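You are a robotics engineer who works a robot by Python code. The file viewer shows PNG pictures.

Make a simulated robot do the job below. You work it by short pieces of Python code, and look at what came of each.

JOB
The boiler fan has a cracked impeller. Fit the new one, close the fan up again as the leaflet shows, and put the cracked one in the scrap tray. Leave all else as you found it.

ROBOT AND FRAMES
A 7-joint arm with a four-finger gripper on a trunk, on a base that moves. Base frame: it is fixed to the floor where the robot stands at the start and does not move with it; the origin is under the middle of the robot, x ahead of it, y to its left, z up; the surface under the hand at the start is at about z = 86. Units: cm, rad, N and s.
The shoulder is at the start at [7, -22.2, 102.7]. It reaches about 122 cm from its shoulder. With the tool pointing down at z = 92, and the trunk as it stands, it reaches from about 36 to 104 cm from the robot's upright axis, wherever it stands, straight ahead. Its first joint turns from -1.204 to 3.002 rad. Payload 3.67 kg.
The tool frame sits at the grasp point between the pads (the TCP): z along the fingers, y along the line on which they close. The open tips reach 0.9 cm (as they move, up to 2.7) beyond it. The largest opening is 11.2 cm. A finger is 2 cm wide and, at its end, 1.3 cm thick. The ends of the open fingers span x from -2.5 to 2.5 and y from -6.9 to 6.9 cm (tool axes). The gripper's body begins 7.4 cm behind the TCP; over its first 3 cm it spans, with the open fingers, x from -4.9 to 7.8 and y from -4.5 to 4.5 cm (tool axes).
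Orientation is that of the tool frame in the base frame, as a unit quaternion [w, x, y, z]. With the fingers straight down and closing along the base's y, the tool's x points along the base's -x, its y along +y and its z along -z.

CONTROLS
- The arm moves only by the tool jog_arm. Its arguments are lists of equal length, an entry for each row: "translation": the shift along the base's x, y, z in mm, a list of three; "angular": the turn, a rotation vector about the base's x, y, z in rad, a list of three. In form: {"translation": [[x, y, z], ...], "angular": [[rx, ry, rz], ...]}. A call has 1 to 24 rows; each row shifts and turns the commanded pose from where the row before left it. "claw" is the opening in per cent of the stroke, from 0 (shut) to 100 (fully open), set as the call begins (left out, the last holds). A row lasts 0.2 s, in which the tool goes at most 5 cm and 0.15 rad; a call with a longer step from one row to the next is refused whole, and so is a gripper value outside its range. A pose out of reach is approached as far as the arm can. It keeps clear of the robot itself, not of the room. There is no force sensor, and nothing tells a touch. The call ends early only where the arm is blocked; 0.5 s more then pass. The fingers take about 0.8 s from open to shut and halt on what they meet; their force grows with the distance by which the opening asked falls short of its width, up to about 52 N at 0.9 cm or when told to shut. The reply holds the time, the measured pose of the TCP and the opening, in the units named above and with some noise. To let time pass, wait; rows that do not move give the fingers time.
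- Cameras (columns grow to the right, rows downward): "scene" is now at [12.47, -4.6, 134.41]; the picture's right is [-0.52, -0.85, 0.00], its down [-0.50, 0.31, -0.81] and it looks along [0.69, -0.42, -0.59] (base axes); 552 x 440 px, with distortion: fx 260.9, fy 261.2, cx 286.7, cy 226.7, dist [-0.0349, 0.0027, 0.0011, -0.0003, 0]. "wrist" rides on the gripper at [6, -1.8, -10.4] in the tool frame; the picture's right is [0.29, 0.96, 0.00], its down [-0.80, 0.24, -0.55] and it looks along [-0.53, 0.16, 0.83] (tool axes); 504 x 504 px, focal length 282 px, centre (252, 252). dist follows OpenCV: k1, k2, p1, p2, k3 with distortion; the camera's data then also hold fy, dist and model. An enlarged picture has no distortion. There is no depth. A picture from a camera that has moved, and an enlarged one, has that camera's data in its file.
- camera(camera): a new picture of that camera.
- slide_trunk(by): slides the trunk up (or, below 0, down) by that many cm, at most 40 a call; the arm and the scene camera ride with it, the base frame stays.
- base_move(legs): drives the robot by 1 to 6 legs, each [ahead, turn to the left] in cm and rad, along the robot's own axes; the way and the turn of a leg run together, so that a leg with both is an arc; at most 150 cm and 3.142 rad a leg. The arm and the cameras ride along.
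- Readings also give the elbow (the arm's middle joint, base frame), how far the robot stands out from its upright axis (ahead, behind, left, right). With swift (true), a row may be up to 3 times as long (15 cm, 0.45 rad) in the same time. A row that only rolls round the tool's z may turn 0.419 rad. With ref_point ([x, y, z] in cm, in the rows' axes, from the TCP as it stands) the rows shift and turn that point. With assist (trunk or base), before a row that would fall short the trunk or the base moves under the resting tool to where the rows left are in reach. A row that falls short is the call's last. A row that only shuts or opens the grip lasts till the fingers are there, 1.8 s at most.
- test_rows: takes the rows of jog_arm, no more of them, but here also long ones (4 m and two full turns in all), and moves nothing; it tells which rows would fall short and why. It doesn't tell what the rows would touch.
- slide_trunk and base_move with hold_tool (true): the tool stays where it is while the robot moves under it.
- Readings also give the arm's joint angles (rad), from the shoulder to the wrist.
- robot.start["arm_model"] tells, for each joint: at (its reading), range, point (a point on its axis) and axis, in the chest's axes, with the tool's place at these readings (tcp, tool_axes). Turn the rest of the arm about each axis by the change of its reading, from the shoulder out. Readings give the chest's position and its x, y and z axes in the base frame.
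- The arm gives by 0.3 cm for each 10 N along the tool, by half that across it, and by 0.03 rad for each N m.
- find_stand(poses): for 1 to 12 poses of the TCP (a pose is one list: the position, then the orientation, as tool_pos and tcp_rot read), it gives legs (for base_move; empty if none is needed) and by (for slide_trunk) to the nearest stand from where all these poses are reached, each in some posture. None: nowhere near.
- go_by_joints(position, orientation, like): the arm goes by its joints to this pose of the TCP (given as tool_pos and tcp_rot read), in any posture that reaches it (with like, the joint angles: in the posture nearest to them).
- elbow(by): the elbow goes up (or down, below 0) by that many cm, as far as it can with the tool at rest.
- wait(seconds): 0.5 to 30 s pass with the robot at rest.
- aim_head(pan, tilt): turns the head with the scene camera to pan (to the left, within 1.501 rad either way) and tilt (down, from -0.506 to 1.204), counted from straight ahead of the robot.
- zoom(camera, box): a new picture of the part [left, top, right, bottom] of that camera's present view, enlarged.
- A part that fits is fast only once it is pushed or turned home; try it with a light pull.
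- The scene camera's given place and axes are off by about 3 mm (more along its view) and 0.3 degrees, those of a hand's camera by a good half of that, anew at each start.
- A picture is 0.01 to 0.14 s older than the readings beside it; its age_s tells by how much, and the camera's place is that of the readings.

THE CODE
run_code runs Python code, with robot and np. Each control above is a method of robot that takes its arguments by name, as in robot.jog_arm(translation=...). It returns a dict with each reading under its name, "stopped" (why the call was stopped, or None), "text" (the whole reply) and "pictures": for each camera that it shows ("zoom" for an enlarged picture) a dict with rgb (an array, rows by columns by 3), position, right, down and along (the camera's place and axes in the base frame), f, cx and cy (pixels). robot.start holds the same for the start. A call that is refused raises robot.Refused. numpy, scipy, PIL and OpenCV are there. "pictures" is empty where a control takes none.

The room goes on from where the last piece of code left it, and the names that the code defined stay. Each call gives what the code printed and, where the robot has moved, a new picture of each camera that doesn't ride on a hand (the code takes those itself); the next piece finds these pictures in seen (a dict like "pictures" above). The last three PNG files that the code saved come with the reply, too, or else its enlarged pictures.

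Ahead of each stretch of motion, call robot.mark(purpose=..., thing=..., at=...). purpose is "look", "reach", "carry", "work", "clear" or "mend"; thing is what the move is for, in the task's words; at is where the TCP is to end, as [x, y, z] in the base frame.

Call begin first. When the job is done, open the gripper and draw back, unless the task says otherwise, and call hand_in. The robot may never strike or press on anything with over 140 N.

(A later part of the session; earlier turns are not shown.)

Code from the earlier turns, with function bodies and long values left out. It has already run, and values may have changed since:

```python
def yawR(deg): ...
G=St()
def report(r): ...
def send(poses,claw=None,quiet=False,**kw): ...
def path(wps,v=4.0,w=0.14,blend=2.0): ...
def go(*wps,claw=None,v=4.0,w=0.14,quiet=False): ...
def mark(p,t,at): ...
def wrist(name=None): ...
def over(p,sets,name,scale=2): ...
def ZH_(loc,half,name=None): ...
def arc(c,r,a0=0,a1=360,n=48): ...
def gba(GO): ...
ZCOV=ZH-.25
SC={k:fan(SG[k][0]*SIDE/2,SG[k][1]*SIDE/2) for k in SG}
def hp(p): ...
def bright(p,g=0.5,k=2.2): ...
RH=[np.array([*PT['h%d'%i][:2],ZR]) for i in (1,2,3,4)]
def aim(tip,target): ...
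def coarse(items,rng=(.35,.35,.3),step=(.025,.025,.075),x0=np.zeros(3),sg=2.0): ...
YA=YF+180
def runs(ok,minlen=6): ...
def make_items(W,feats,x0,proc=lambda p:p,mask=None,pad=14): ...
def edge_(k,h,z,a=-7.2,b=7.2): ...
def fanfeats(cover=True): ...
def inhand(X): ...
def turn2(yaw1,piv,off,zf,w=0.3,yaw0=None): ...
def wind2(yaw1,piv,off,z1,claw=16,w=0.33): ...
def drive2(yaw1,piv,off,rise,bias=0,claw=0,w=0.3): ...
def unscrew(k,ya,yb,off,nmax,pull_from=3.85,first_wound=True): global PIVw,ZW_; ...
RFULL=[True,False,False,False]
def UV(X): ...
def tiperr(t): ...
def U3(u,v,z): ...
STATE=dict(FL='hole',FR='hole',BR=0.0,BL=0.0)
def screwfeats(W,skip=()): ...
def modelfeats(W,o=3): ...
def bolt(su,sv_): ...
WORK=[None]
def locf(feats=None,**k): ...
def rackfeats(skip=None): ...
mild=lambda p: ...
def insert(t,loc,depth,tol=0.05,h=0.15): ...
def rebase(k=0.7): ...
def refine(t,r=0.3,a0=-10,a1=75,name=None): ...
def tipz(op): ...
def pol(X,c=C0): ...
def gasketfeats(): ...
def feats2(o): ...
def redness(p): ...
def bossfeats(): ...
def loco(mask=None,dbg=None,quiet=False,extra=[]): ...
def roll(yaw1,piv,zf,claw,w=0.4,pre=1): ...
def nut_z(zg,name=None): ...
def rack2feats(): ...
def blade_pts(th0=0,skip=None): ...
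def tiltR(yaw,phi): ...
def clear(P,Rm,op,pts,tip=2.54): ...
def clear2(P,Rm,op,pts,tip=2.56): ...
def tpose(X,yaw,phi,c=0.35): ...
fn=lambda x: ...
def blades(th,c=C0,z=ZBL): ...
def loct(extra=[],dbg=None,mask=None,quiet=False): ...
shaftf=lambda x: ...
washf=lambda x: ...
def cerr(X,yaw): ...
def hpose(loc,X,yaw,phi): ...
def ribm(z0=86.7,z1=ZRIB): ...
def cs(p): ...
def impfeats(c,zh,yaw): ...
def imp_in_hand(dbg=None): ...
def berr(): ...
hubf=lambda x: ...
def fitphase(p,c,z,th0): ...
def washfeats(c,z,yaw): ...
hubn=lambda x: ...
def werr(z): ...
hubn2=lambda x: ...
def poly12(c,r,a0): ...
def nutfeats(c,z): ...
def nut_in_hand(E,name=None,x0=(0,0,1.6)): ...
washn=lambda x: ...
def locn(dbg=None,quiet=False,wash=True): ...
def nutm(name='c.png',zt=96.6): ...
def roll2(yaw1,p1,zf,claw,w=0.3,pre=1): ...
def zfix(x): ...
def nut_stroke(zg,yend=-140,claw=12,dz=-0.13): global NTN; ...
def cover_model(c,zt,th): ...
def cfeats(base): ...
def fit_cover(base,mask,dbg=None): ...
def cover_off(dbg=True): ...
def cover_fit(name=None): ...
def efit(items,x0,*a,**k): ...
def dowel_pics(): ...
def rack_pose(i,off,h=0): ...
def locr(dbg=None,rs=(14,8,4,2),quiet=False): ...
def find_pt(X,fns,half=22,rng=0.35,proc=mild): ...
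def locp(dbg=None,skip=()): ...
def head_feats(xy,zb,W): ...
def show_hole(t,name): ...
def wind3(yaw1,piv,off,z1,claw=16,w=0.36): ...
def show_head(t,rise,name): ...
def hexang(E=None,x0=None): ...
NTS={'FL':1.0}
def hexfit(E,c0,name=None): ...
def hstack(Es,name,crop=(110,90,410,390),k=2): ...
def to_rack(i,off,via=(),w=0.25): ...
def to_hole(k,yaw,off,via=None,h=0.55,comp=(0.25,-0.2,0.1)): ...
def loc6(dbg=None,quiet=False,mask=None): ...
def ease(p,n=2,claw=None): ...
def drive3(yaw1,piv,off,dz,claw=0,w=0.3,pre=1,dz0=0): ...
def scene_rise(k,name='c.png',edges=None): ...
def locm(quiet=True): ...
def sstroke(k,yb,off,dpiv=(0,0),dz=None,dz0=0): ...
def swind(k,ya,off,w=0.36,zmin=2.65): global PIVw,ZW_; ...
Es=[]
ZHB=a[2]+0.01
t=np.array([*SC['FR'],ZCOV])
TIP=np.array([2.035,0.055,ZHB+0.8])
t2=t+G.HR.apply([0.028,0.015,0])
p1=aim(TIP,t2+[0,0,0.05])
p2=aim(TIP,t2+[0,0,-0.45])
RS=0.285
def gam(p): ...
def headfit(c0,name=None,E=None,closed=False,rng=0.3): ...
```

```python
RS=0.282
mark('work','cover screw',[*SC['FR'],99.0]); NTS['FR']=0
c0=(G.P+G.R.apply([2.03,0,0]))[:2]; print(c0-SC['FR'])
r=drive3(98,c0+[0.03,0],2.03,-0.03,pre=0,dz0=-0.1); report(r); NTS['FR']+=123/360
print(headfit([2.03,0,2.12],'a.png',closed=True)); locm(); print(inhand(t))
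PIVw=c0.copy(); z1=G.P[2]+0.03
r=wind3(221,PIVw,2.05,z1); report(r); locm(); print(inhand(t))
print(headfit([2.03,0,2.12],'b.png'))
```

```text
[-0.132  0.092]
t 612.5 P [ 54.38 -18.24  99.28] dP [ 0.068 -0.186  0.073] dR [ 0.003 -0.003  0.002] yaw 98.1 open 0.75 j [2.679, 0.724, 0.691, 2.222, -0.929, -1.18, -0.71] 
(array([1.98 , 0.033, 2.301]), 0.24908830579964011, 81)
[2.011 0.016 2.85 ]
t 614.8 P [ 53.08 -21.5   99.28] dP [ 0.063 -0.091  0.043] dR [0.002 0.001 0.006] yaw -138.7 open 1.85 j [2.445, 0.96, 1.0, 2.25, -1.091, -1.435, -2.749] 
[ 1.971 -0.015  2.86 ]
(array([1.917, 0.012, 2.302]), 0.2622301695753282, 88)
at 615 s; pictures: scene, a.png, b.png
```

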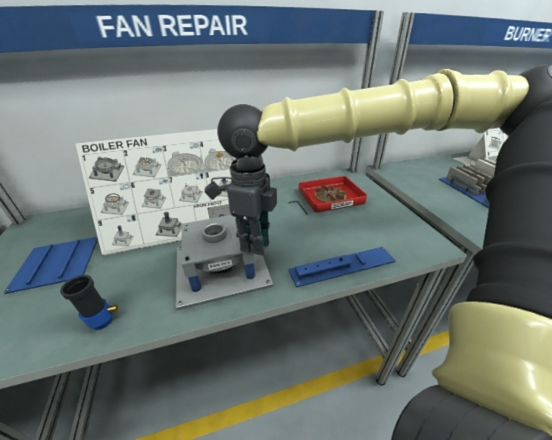

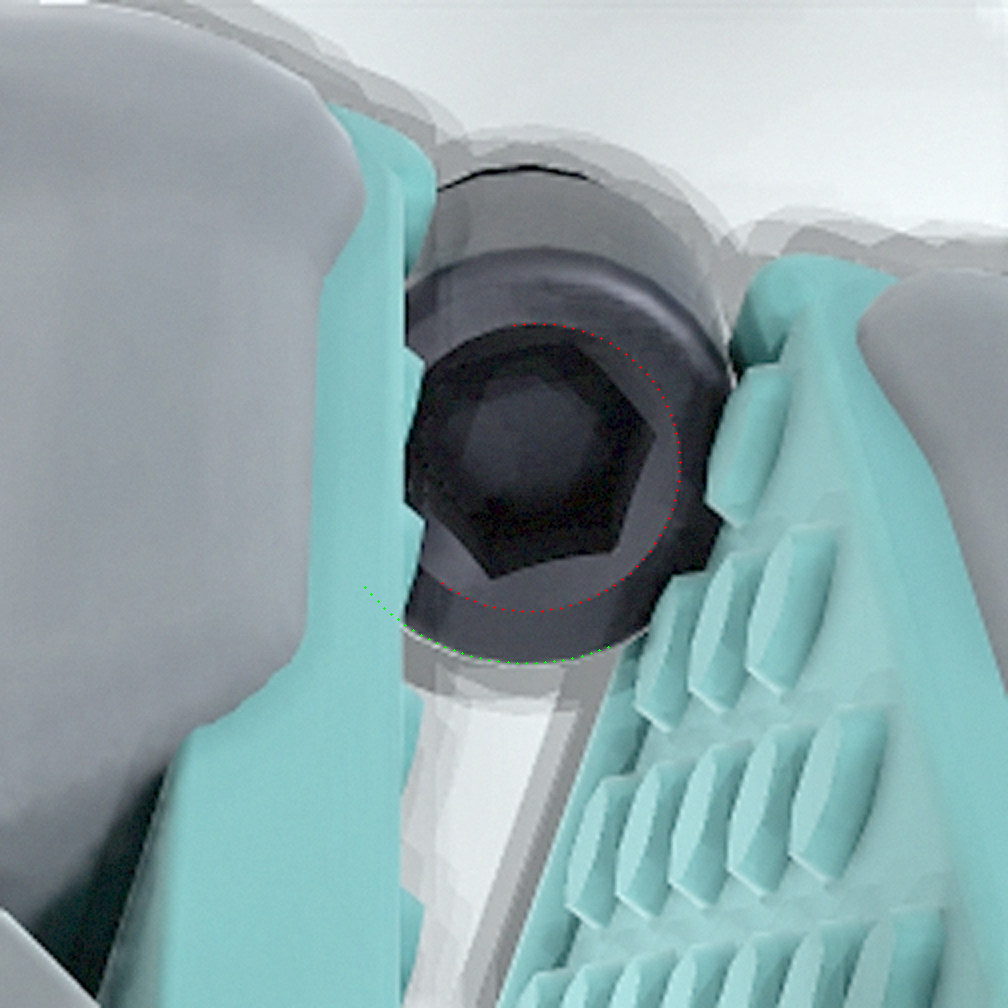

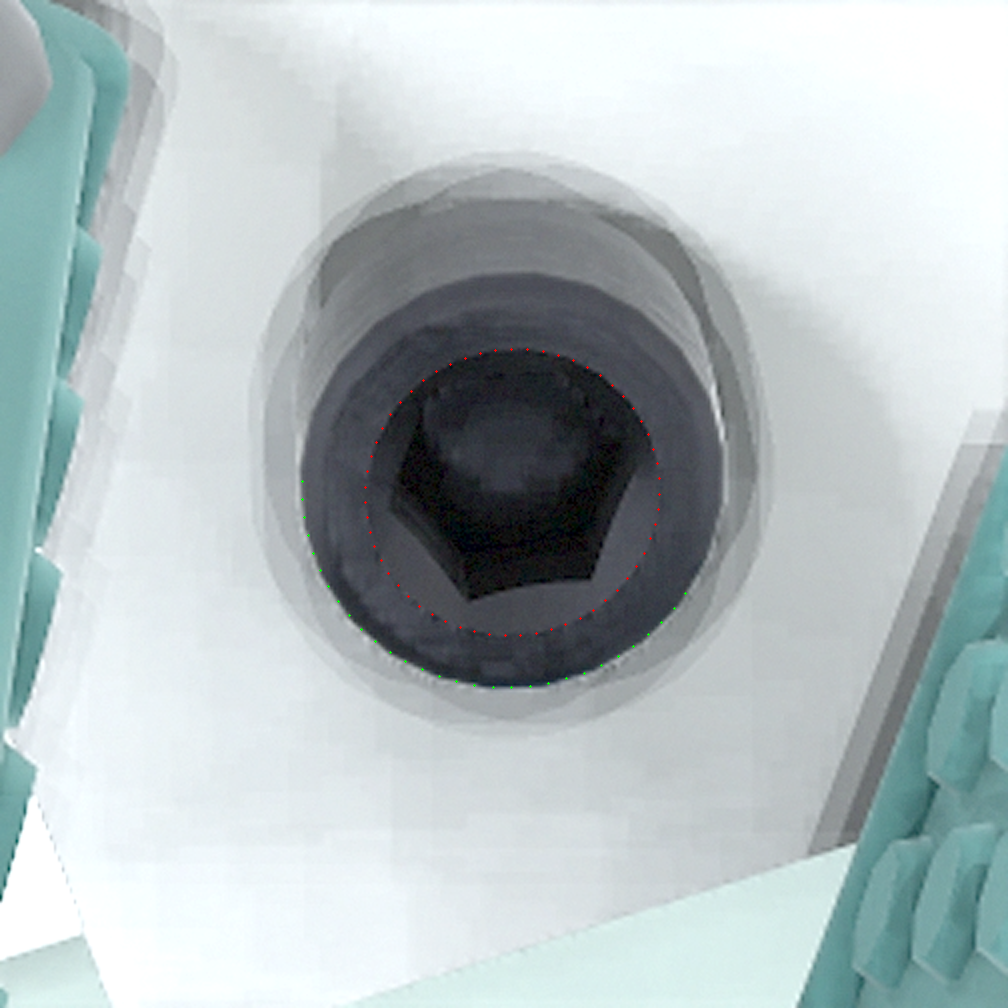

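```python
ZW_=G.P[2]-2.86; PIVw=PIVw+0.5*(t-(G.H+G.HR.apply([2.05,0,2.86])))[:2]
def short_strokes(k,ya,yb,off,n,first_wound=True,stop_at=4.0):
    global Es
    t=np.array([*SC[k],ZCOV]); Es=[]
    for i in range(n):
        if not(i==0 and first_wound):
            r=swind(k,ya,off)
            if r['stopped']: return 'stop'
        a=inhand(t); hx,e,_=headfit([a[0],a[1],2.25]); print('  head',hx,round(e,2),'cover-head %.2f'%(a[2]-hx[2]))
        r=sstroke(k,yb,min(a[0],2.15),dpiv=(0,0),dz=-0.03)
        if r is None or r['stopped']: return 'stop'
        Es.append(ZH_([off,0,2.3],21))
        if r['opening']<0.6: return 'lost'
        if NTS[k]>stop_at: return 'near'
    return 'more'
print(short_strokes('FR',221,98,2.05,4))
hstack(Es,'a.png',k=1.5)
```

```text
head [1.916 0.013 2.306] 0.28 cover-head 0.55
FR turns 0.68 start [ 1.971 -0.015  2.86 ] end [ 2.015 -0.016  2.889] dz 0.03 lag 0.003 open 0.72 H-cmd [ 0.166 -0.012  0.026] read z 99.34 None
  wound; err [ 0.093  0.057 -0.075] read z 99.37
  head [2.105 0.052 2.392] 0.24 cover-head 0.52
FR turns 1.02 start [2.158 0.019 2.91 ] end [2.196 0.013 2.756] dz -0.15 lag -0.002 open 0.72 H-cmd [ 0.1   -0.099 -0.083] read z 99.24 None
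  wound; err [-0.01  -0.014 -0.097] read z 99.4
  head [1.983 0.035 2.399] 0.26 cover-head 0.51
FR turns 1.37 start [2.033 0.004 2.905] end [ 2.014 -0.053  3.102] dz 0.18 lag 0.005 open 0.0 H-cmd [ 0.066 -0.101  0.309] read z 99.52 None
lost
at 627 s; pictures: scene, a.png
```

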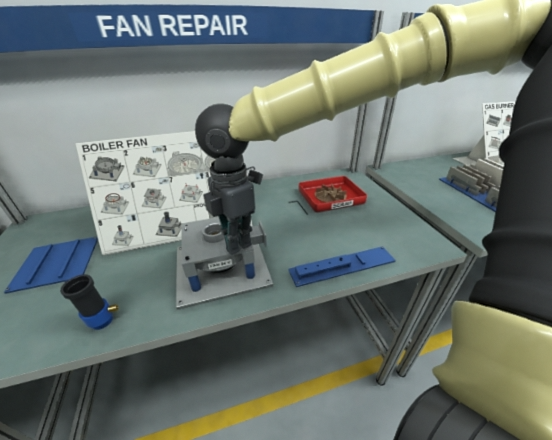

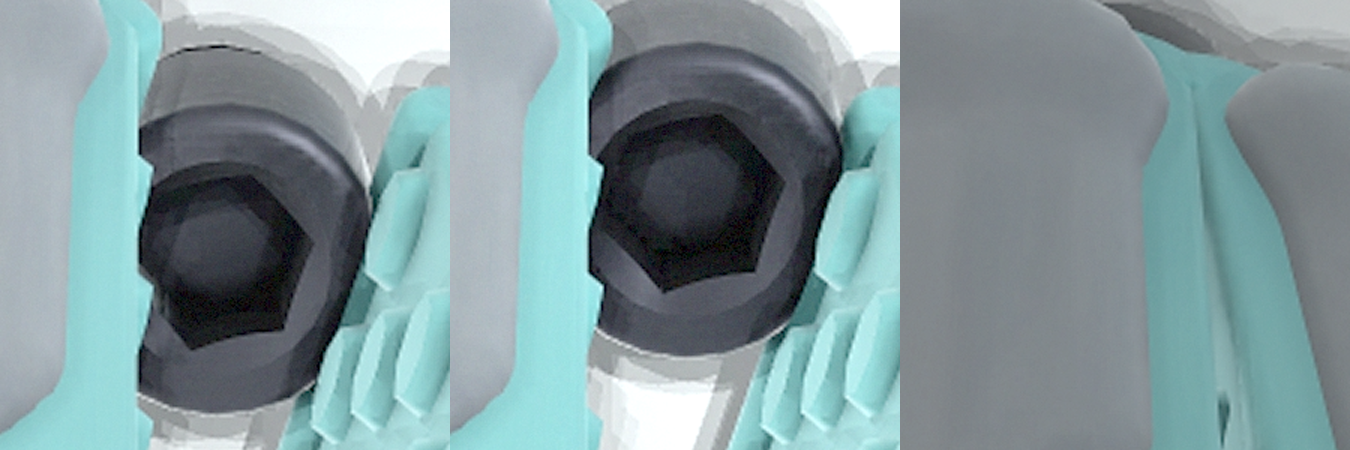

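```python
NTS['FR']=1.03
HZ=2.2
def hwind(k,ya,off,w=0.36):
    global PIVw,ZC,HX
    r=wind3(ya,PIVw,off,ZC,w=w); locm(); a=inhand(np.array([*SC[k],ZCOV]))
    HX,e,n=headfit([a[0]-0.05,a[1],HZ+0.05]); d=G.HR.apply(HX-[off-0.04,0.025,HZ])
    PIVw=PIVw+0.5*d[:2]; ZC+=0.7*d[2]
    print('  wound: head',HX,round(e,2),'cover',a,'cover-head %.2f'%(a[2]-HX[2]),'read z',r['tool_pos'][2]); return r,e
def hstroke(k,yb,off,dz=None,pull=0):
    global ZC
    d=(G.Y-yb)/360
    if HX[0]>2.25 or abs(HX[1])>0.3: print('off'); return None
    if HX[2]>HZ+0.1: ease(G.P+[0,0,HZ-HX[2]],1,16); print('  lowered')
    o=min(HX[0]+0.04,2.15); pivd=(G.P+G.R.apply([o,0,0]))[:2]
    r=drive3(yb,pivd,o,-0.08*d-0.02+pull,pre=1); NTS[k]+=d; ZC-=0.08*d
    print(k,'turns %.2f'%NTS[k],'open',r['opening'],'read z',r['tool_pos'][2],r['stopped']); return r
def short_strokes(k,ya,yb,off,n,stop_at=3.9):
    global Es
    Es=[]
    for i in range(n):
        r,e=hwind(k,ya,off)
        if r['stopped'] or e>0.6: return 'stop'
        r=hstroke(k,yb,off)
        if r is None or r['stopped']: return 'stop'
        Es.append(ZH_([off,0,2.3],21))
        if r['opening']<0.6: return 'lost'
        if NTS[k]>stop_at: return 'near'
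    return 'more'
ZC=G.P[2]+0.03-0.2
mark('mend','cover screw',[*SC['FR'],99.0])
r,e=hwind('FR',221,2.05); headfit(HX,'a.png')
```

```text
wound: head [1.935 0.071 2.266] 0.28 cover [1.992 0.035 2.751] cover-head 0.48 read z 99.23
at 630 s; pictures: scene, a.png
```

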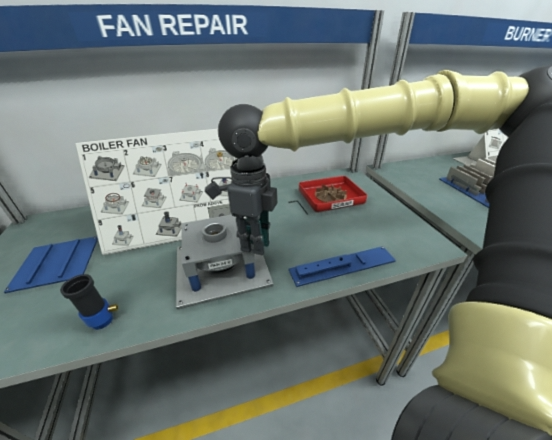

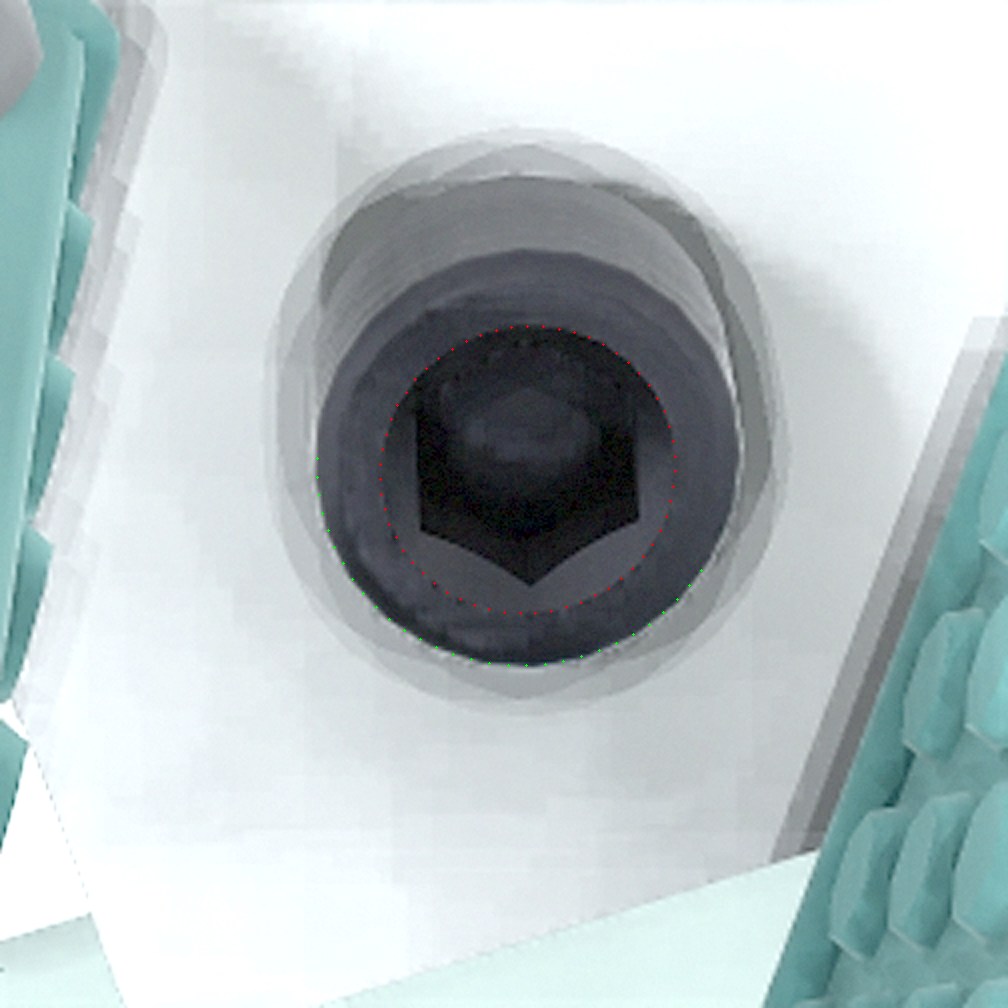

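```python
mark('work','cover screw',[*SC['FR'],99.0])
r=hstroke('FR',98,2.05)
if r and r['opening']>0.6: print(short_strokes('FR',221,98,2.05,4)); hstack(Es,'a.png',k=1.5)
```

```text
FR turns 1.37 open 0.72 read z 99.16 None
  wound: head [2.01  0.069 2.176] 0.25 cover [2.059 0.036 2.646] cover-head 0.47 read z 99.08
FR turns 1.71 open 0.85 read z 99.06 None
  wound: head [ 2.082 -0.008  2.1  ] 0.25 cover [ 2.128 -0.036  2.545] cover-head 0.45 read z 99.11
FR turns 2.06 open 0.86 read z 98.94 None
  wound: head [ 2.081 -0.035  2.239] 0.27 cover [ 2.129 -0.061  2.653] cover-head 0.41 read z 99.16
FR turns 2.40 open 0.75 read z 99.06 None
  wound: head [1.908 0.126 2.186] 0.26 cover [1.968 0.091 2.547] cover-head 0.36 read z 99.12
FR turns 2.74 open 0.85 read z 99.03 None
more
at 652 s; pictures: scene, a.png
```

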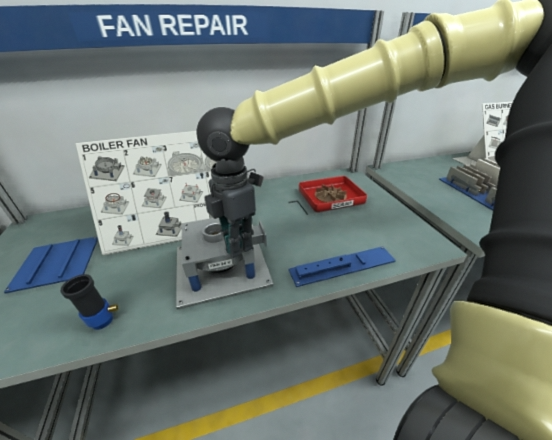

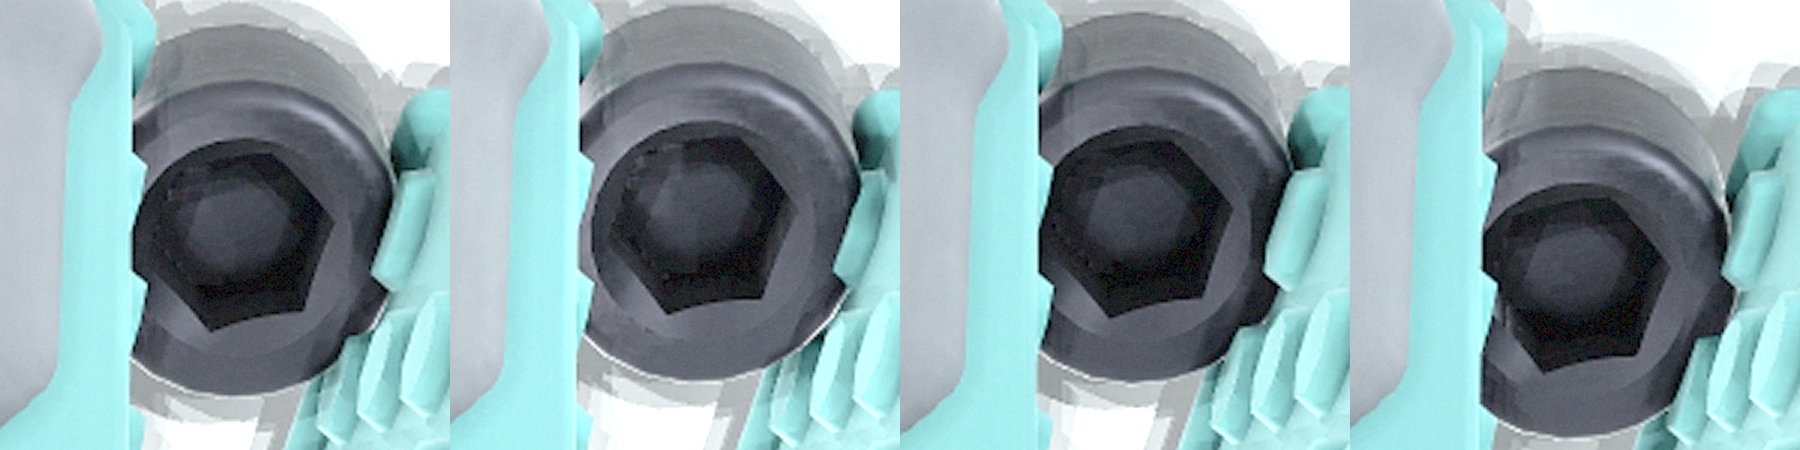

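```python
HZ=2.22
print(short_strokes('FR',221,98,2.05,4,stop_at=4.0)); hstack(Es,'a.png',k=1.5)
```

```text
wound: head [ 2.156 -0.087  2.2  ] 0.26 cover [ 2.227 -0.126  2.51 ] cover-head 0.31 read z 98.99
FR turns 3.08 open 0.81 read z 98.94 None
  wound: head [2.022 0.06  2.208] 0.27 cover [2.07  0.033 2.542] cover-head 0.33 read z 98.93
FR turns 3.42 open 0.84 read z 98.93 None
  wound: head [1.895 0.067 2.233] 0.29 cover [1.947 0.038 2.539] cover-head 0.31 read z 98.88
FR turns 3.76 open 0.7 read z 98.91 None
  wound: head [1.976 0.075 2.259] 0.26 cover [2.018 0.047 2.546] cover-head 0.29 read z 99.05
FR turns 4.11 open 0.79 read z 98.93 None
near
at 673 s; pictures: scene, a.png
```

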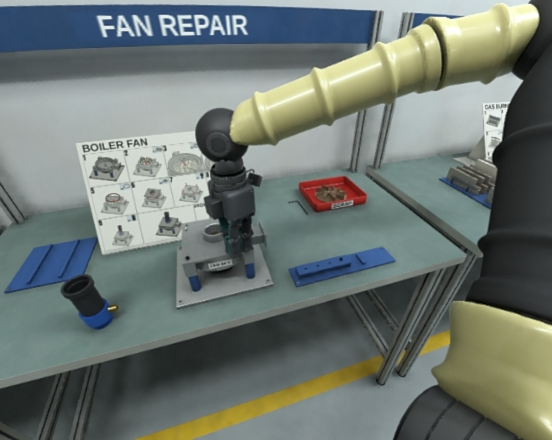

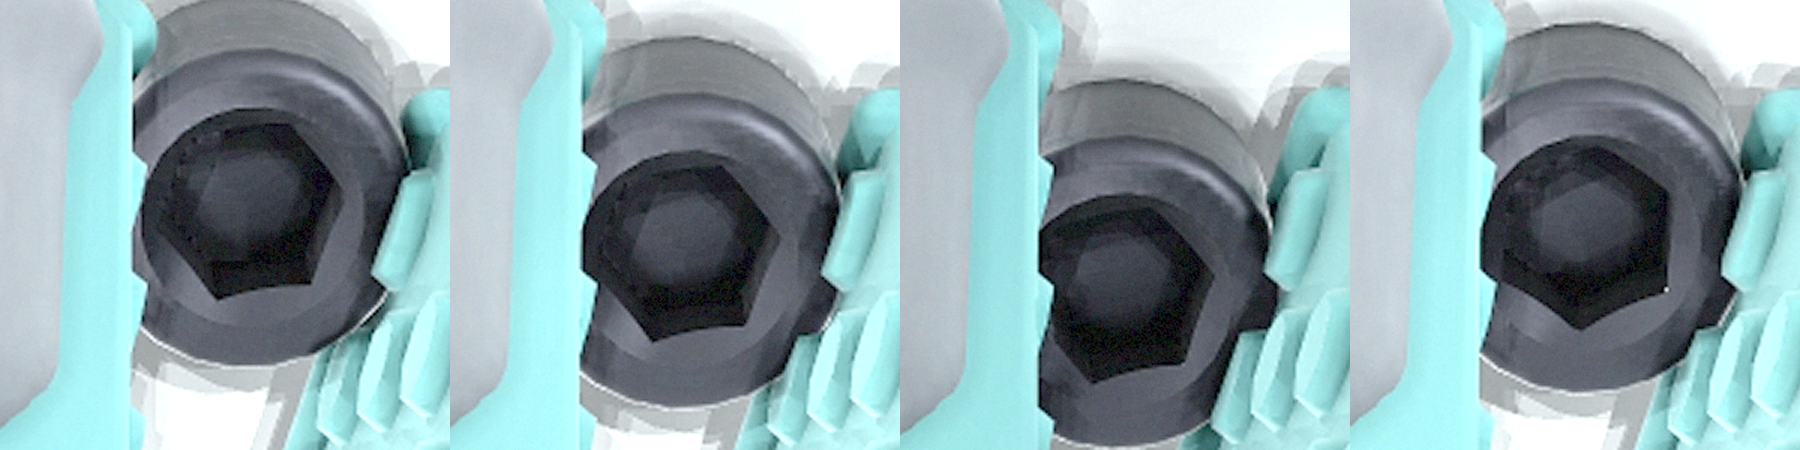

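```python
ZC=G.P[2]+0.04
r,e=hwind('FR',140,2.05); E2=ZH_([2.05,0,2.3],21); print(G.H-G.P)
HZ=2.3
r=hstroke('FR',100,2.05,pull=0.16); E3=ZH_([2.05,0,2.3],21); locm(); print(inhand(t),G.H-G.P)
hstack([E2,E3],'a.png')
```

```text
wound: head [ 2.023 -0.028  2.264] 0.28 cover [ 1.99  -0.05   2.463] cover-head 0.20 read z 98.88
[ 0.097 -0.125  0.034]
FR turns 4.22 open 0.81 read z 99.01 None
[ 2.046 -0.014  2.515] [ 0.042 -0.051 -0.045]
at 676 s; pictures: scene, a.png
```

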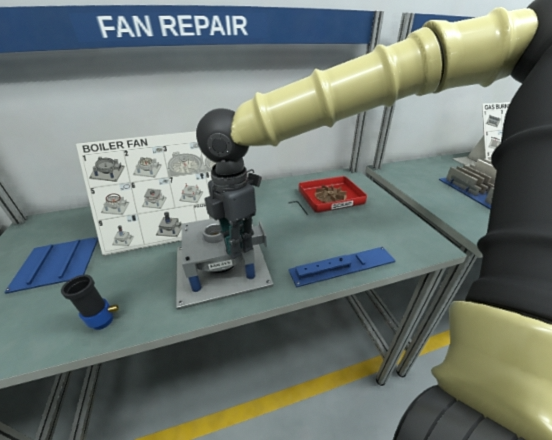

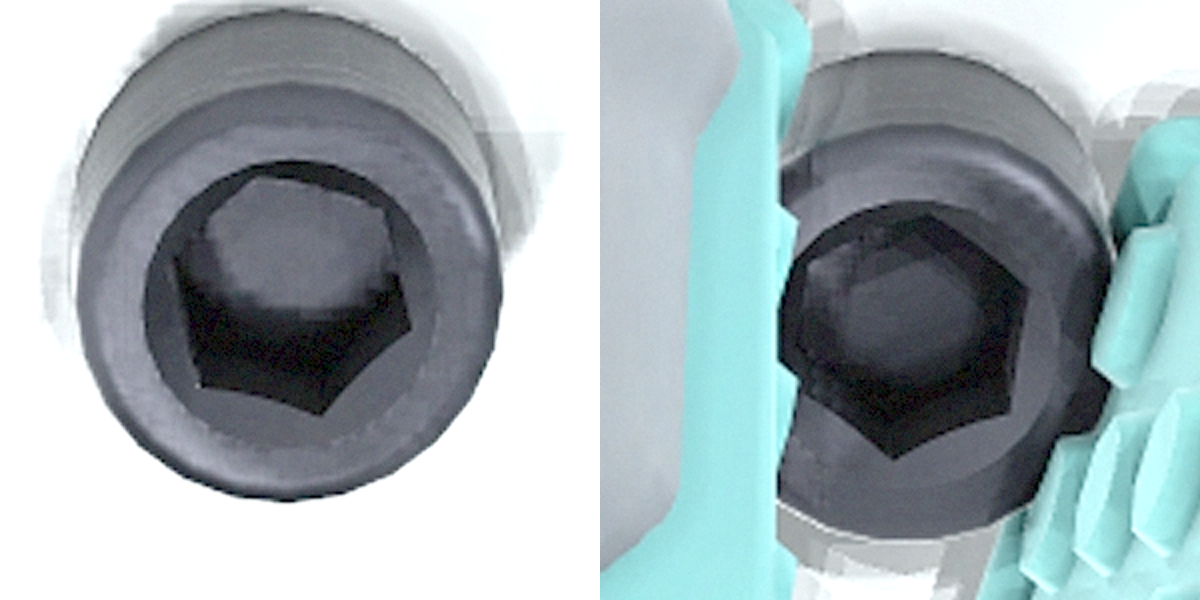

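```python
STATE['FR']=0.0; WORK[0]=None
def to_rack(i,off,via=(),w=0.25,comp=(0,0,0)):
    p0=G.P.copy(); y0=G.Y
    mark('clear','cover screw',[p0[0],p0[1],102])
    r=send([(p0,G.R),(p0+[0,0,1.0],G.R),(p0+[0,0,2.6],G.R)],16,True)
    pg,Rg=rack_pose(i,off); mark('reach','cover screw',pg)
    pg=pg+comp
    pts=[G.P.copy()]+[np.array(v,float) for v in via]+[pg+[0,0,6.5]]
    s=np.r_[0,np.cumsum([np.linalg.norm(pts[j+1]-pts[j]) for j in range(len(pts)-1)])]; s/=s[-1]
    wps=[]
    for j in range(1,len(pts)):
        for f in (0.5,1):
            u=s[j-1]+f*(s[j]-s[j-1]); wps.append((pts[j-1]+f*(pts[j]-pts[j-1]),yawR(y0+(YA-y0)*u)))
    wps+=[(pg+[0,0,1.1],Rg)]
    ps=path(wps,v=3.5,w=w); r=send(ps,16,**(dict(swift=True) if w>0.149 else {})); G.Y=YA
    locp(); print(inhand(RH[i])); return r
r=to_rack(3,2.0,via=[(49,-29,101.2)],w=0.14,comp=(-0.1,0.1,0))
Sc=scene_rise('FR')
```

```text
t 680.0 P [ 44.44 -41.04  92.22] dP [ 0.123 -0.173  0.045] dR [0.002 0.004 0.007] yaw 167.0 open 1.76 j [2.637, 1.548, 0.799, 2.389, -1.335, -1.761, -2.059] 
locp [0.086 0.149 0.147] res [[-0.01, -0.01], [0.0, 0.01], [-0.0, 0.0], [0.06, -0.03], [0.0, -0.0]] hand [ 44.504 -40.908  92.248] -cmd [ 0.187 -0.041  0.073] read [44.44, -41.04, 92.22]
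[1.949 0.087 3.782]
at 680 s; pictures: scene, a.png, c.png
```

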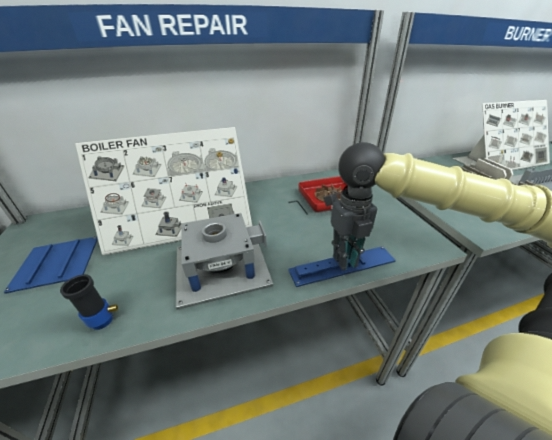

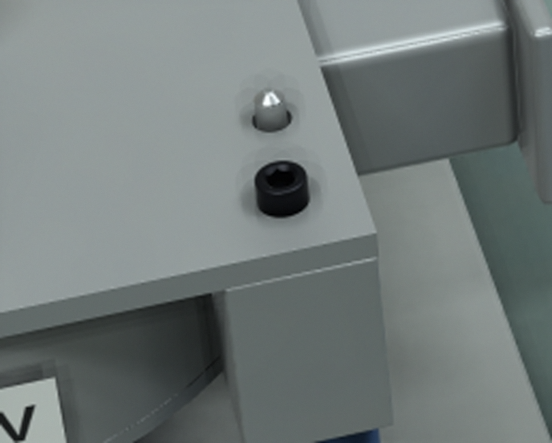

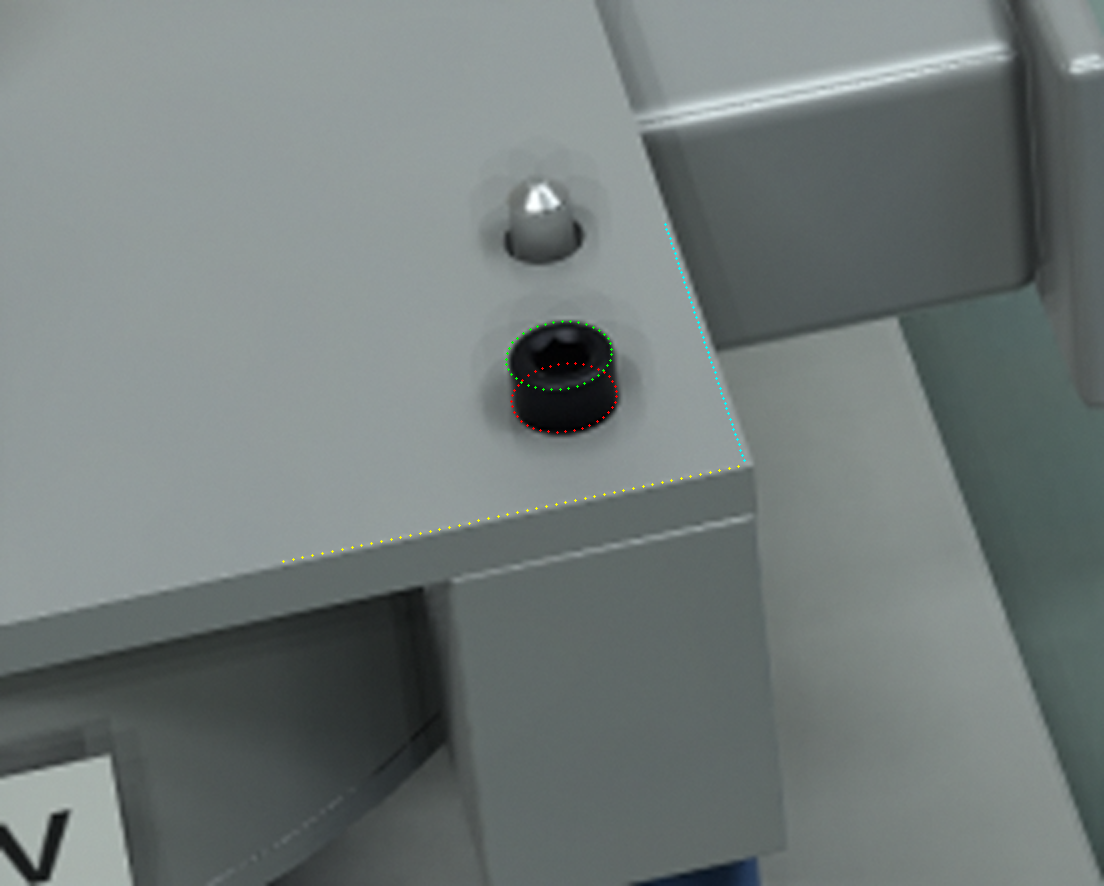

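```python
tg=aim([2.0,0,2.59],RH[3])
r=go((tg+[0,0,.5],None),(tg,None),v=0.6)
locp(); a=inhand(RH[3]); print(a); print(headfit([a[0],a[1],2.25],'a.png'))
```

```text
t 680.9 P [ 44.46 -41.24  91.09] dP [ 0.219 -0.3    0.107] dR [0.    0.002 0.007] yaw 167.0 open 1.76 j [2.625, 1.56, 0.789, 2.4, -1.361, -1.749, -2.059] 
locp [0.019 0.167 0.049] res [[-0.01, -0.0], [-0.0, 0.01], [0.0, 0.0], [0.04, -0.03]] hand [ 44.364 -40.912  91.137] -cmd [0.123 0.028 0.154] read [44.46, -41.24, 91.09]
[2.068 0.047 2.679]
(array([2.064, 0.093, 2.306]), 0.2574979733878534, 88)
at 681 s; pictures: scene, a.png
```

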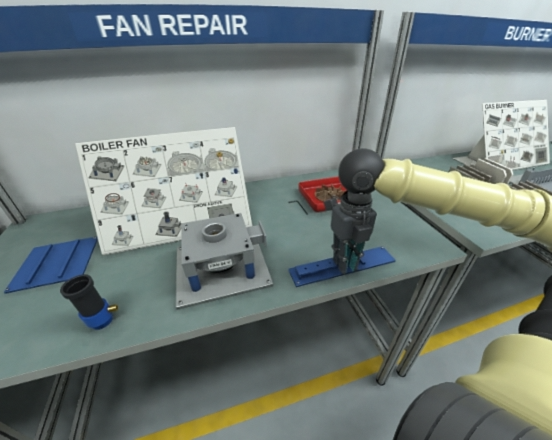

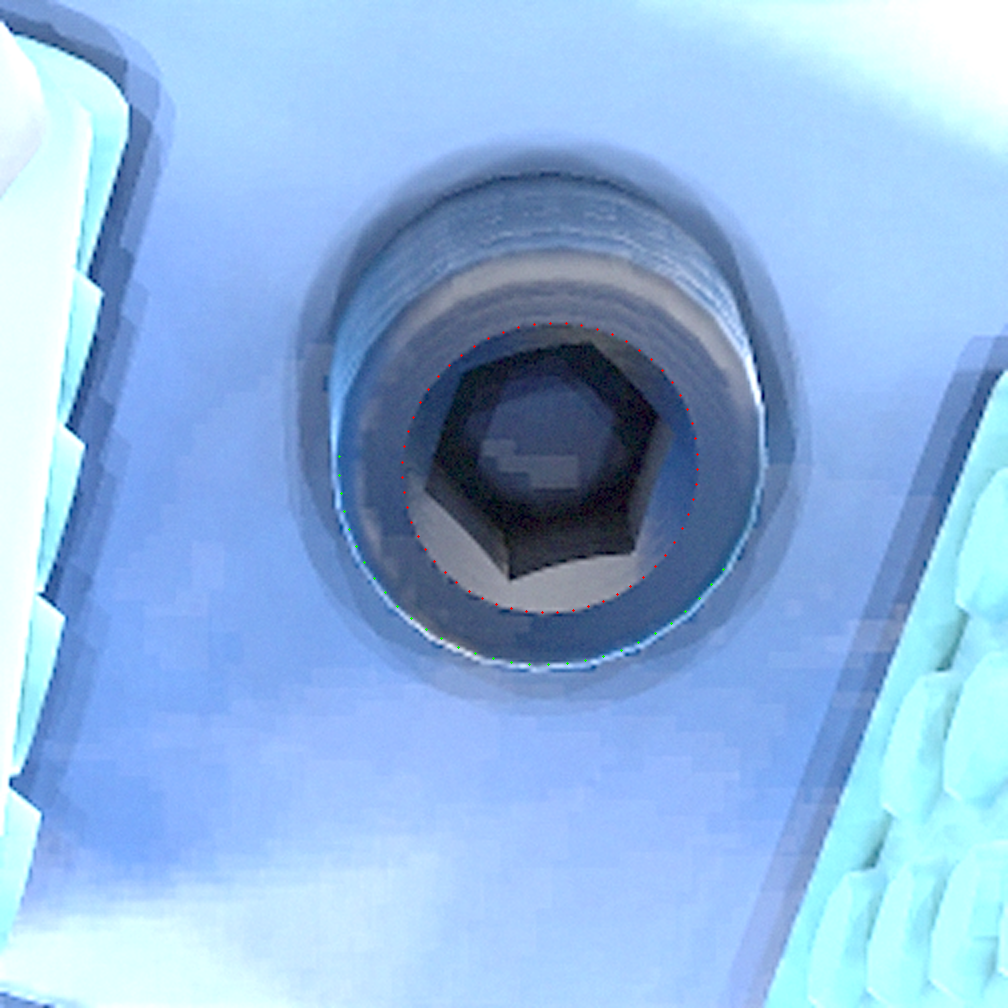

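```python
r=send([(G.P+[0,0,-0.04],G.R)],0)
locp(); a=inhand(RH[3]); print(a); ZHB=a[2]
print(headfit([a[0],0.02,2.25],'a.png',closed=True))
```

```text
t 686.0 P [ 44.4  -41.12  91.01] dP [ 0.159 -0.18   0.067] dR [-0.    -0.004  0.007] yaw 167.0 open 0.72 j [2.627, 1.566, 0.789, 2.403, -1.367, -1.749, -2.061] 
locp [0.018 0.086 0.082] res [[-0.0, -0.0], [-0.01, 0.01], [-0.0, -0.02], [0.06, 0.03]] hand [ 44.357 -40.916  91.105] -cmd [0.117 0.024 0.162] read [44.4, -41.12, 91.01]
[2.056 0.049 2.661]
(array([2.081, 0.031, 2.251]), 0.23297951668945713, 81)
at 686 s; pictures: scene, a.png
```

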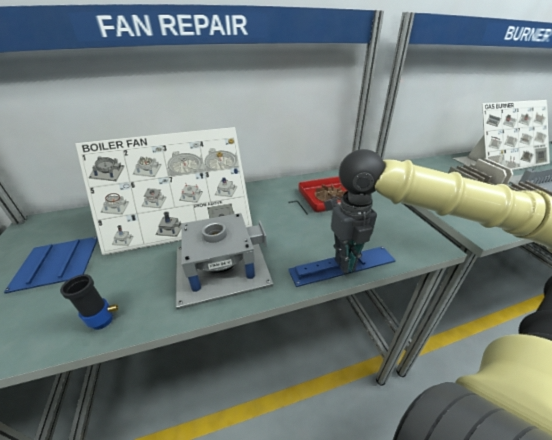

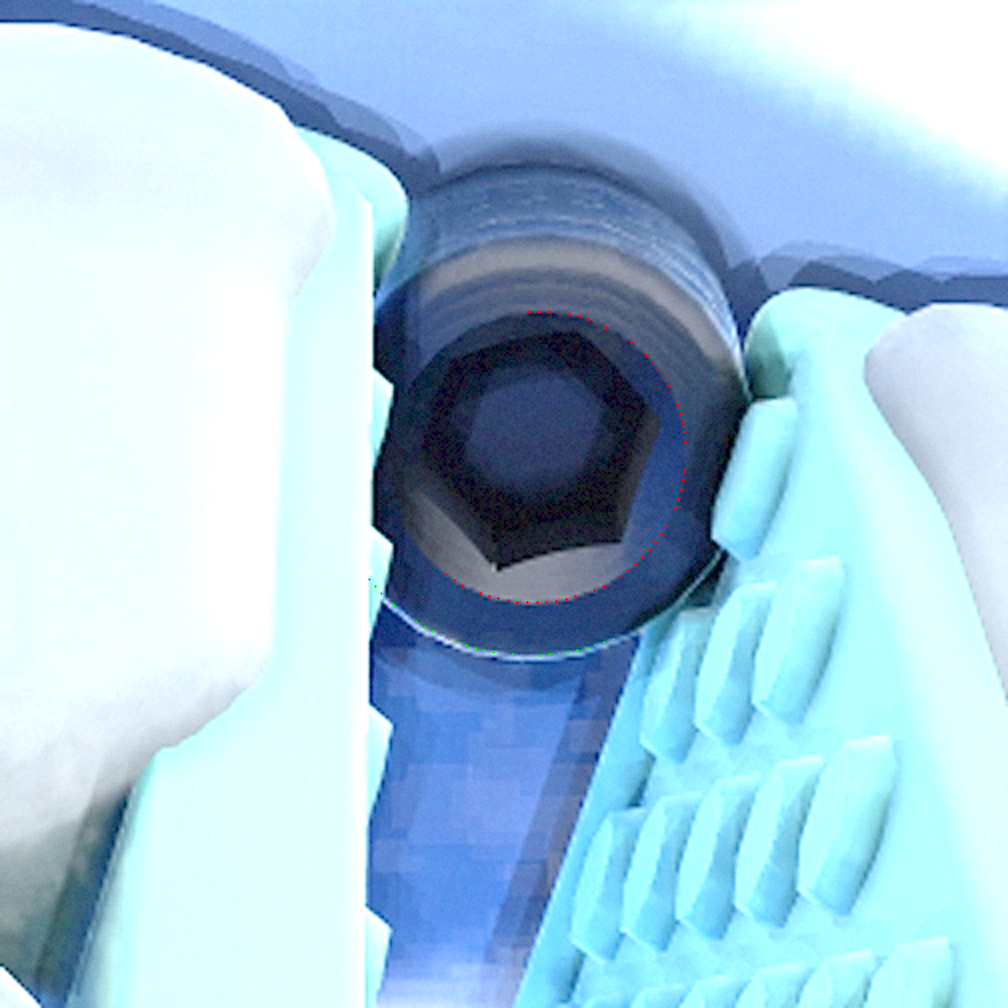

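```python
ZHB=2.6
r=to_hole('BL',42,2.11,via=[((58,-26,102.8),90),((68.5,-12.6,102.8),50)],comp=(-0.1,0.05,-0.1))
RFULL[3]=False; WORK[0]='BL'; t=np.array([*SC['BL'],ZCOV])
loc6('a.png')
hx,e,n=headfit([2.08,0.02,2.25],None,closed=True); print(hx)
TIP=np.array([2.12,0.0,ZHB+0.8]); print(tiperr(t)); show_hole(t,'c.png')
```

```text
t 690.4 P [ 71.62  -9.32 100.2 ] dP [ 0.056 -0.053  0.015] dR [-0.002 -0.001  0.01 ] yaw 42.6 open 0.72 j [2.4, 0.48, 0.84, 1.778, -0.883, -1.236, 0.162] 
loc6 [-0.086  0.157 -0.055  0.042  0.    -0.038] 0.23 73 hand [ 71.661  -9.292 100.071] -cmd [ 0.096 -0.025 -0.115]
[2.073 0.034 2.419]
[-0.011  0.031  0.33 ]
at 690 s; pictures: scene, a.png, c.png
```

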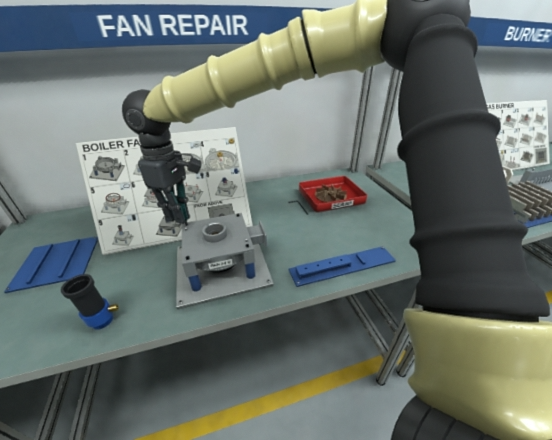

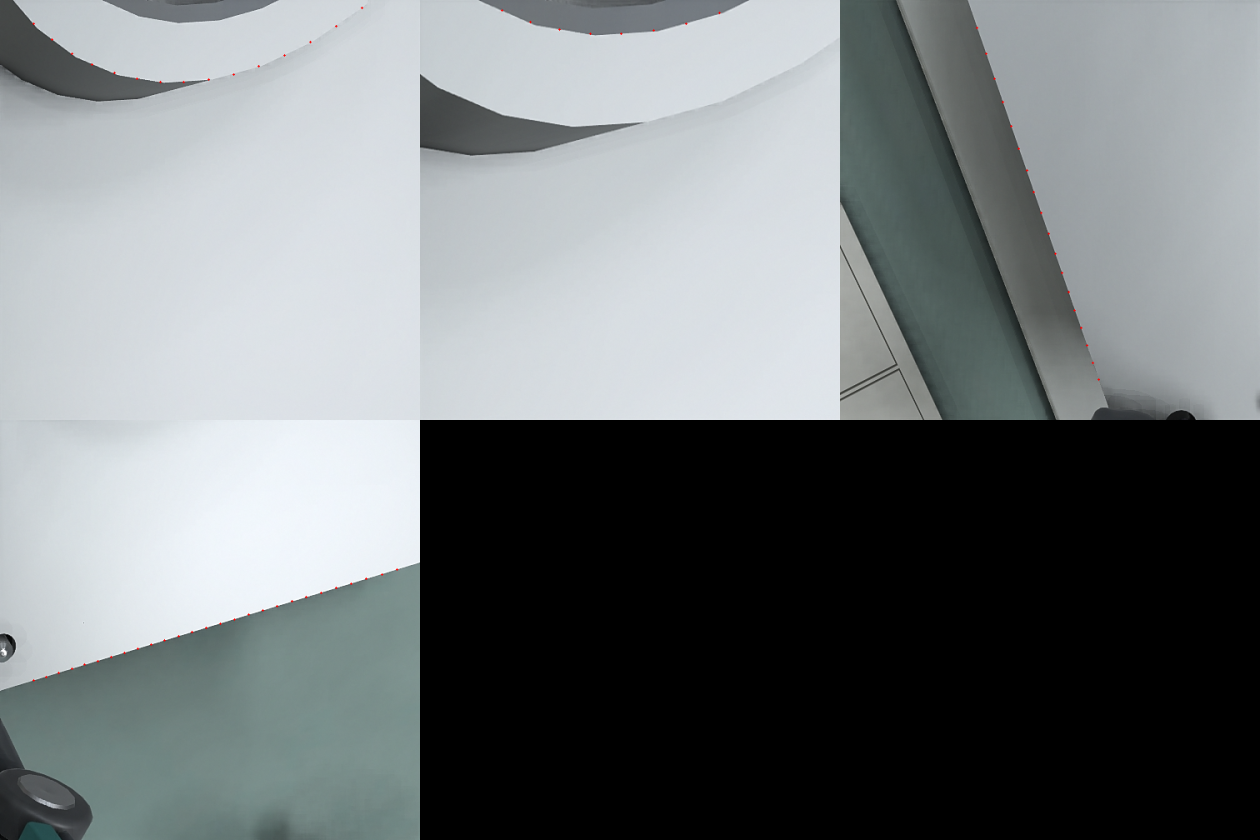

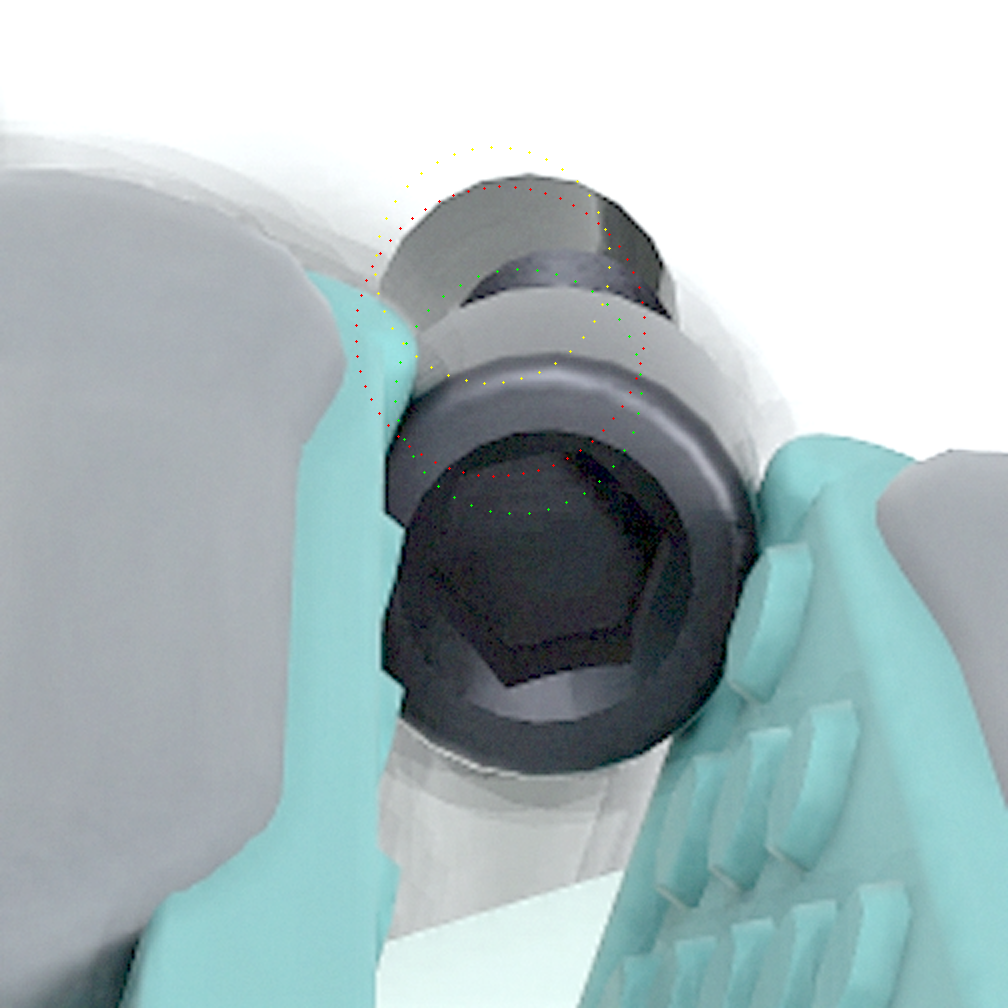

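```python
def tip_hole(zt,name='c.png',tip0=None):
    a=inhand(t); E=ZH_([2.12,0,2.9],21); h=bright(hp(E))
    f1=lambda x:[(arc(np.array([x[0],x[1],zt]),0.25,-55,40,24),0)]
    f2=lambda x:[(arc(np.array([x[0],x[1],a[2]]),0.3,-80,50,30),0)]
    x1=coarse([(h,f1)],(.08,.08),(.008,.008),x0=np.array(tip0),sg=1.2); x2=coarse([(h,f2)],(.1,.1),(.008,.008),x0=a[:2]+[0.02,0.04],sg=1.2)
    over(h,[f1(x1)[0][0],f2(x2)[0][0]],name); print('tip',x1,zt,'hole',x2,a[2]); return np.r_[x1,zt],np.r_[x2,a[2]]
tp,hl=tip_hole(3.55,tip0=[2.14,0.1])
```

```text
tip [2.14  0.092] 3.55 hole [2.173 0.013] 3.729781005284585
at 690 s; pictures: c.png
```

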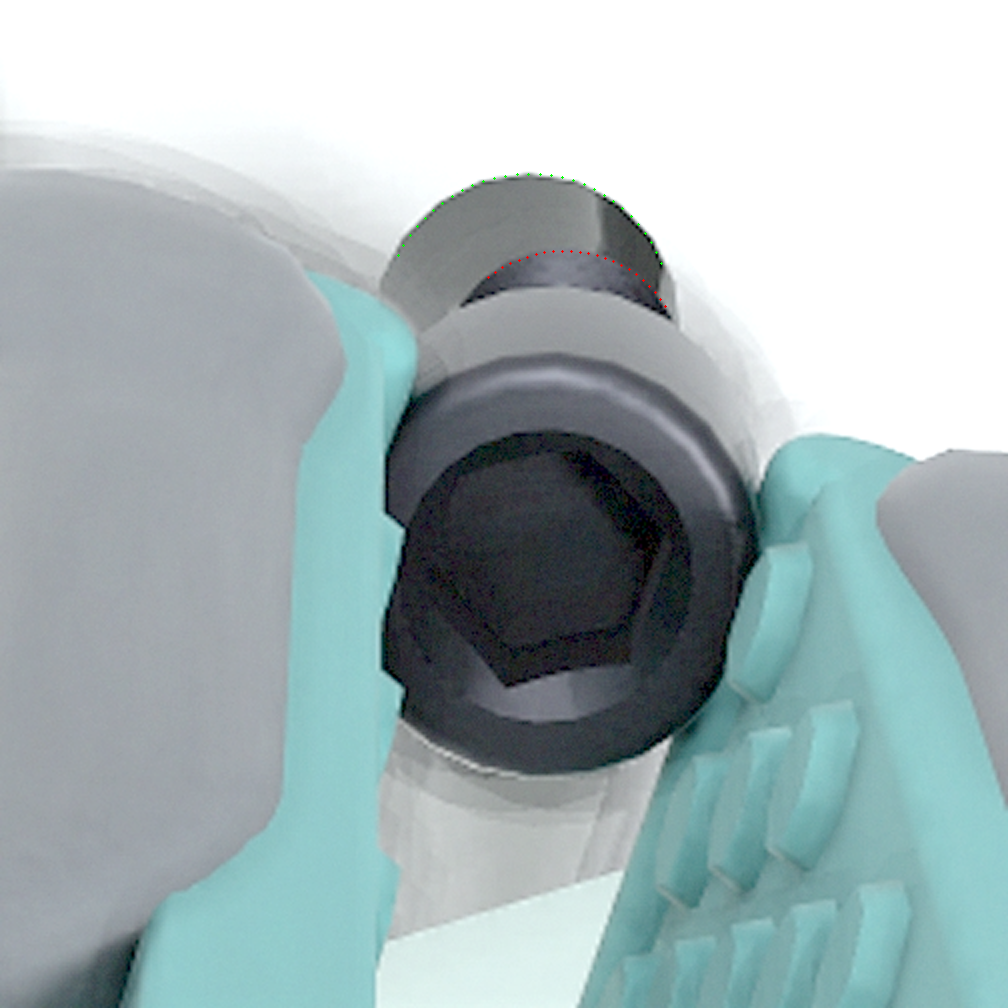

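```python
d=G.HR.apply(np.r_[hl[:2]-tp[:2],0]); p=G.P+d
r=send([(p+[0,0,-0.08],G.R),(p+[0,0,-0.3],G.R),(p+[0,0,-0.6],G.R)]); loc6(); print(inhand(t))
TIP=tp; t2=t+G.HR.apply([0.035,0.045,0]); show_hole(t2,'b.png'); print(headfit([2.08,0.02,2.35],None,closed=True))
```

```text
t 691.4 P [71.61 -9.32 99.62] dP [0.017 0.028 0.035] dR [0.   0.   0.01] yaw 42.6 open 0.72 j [2.396, 0.48, 0.834, 1.782, -0.887, -1.225, 0.164] 
loc6 [-0.15   0.016 -0.051  0.031  0.002 -0.043] 0.22 60 hand [71.707 -9.389 99.455] -cmd [ 0.114 -0.041 -0.13 ]
[2.104 0.078 3.113]
(array([2.038, 0.043, 2.43 ]), 0.2671353171452251, 87)
at 691 s; pictures: scene, b.png
```

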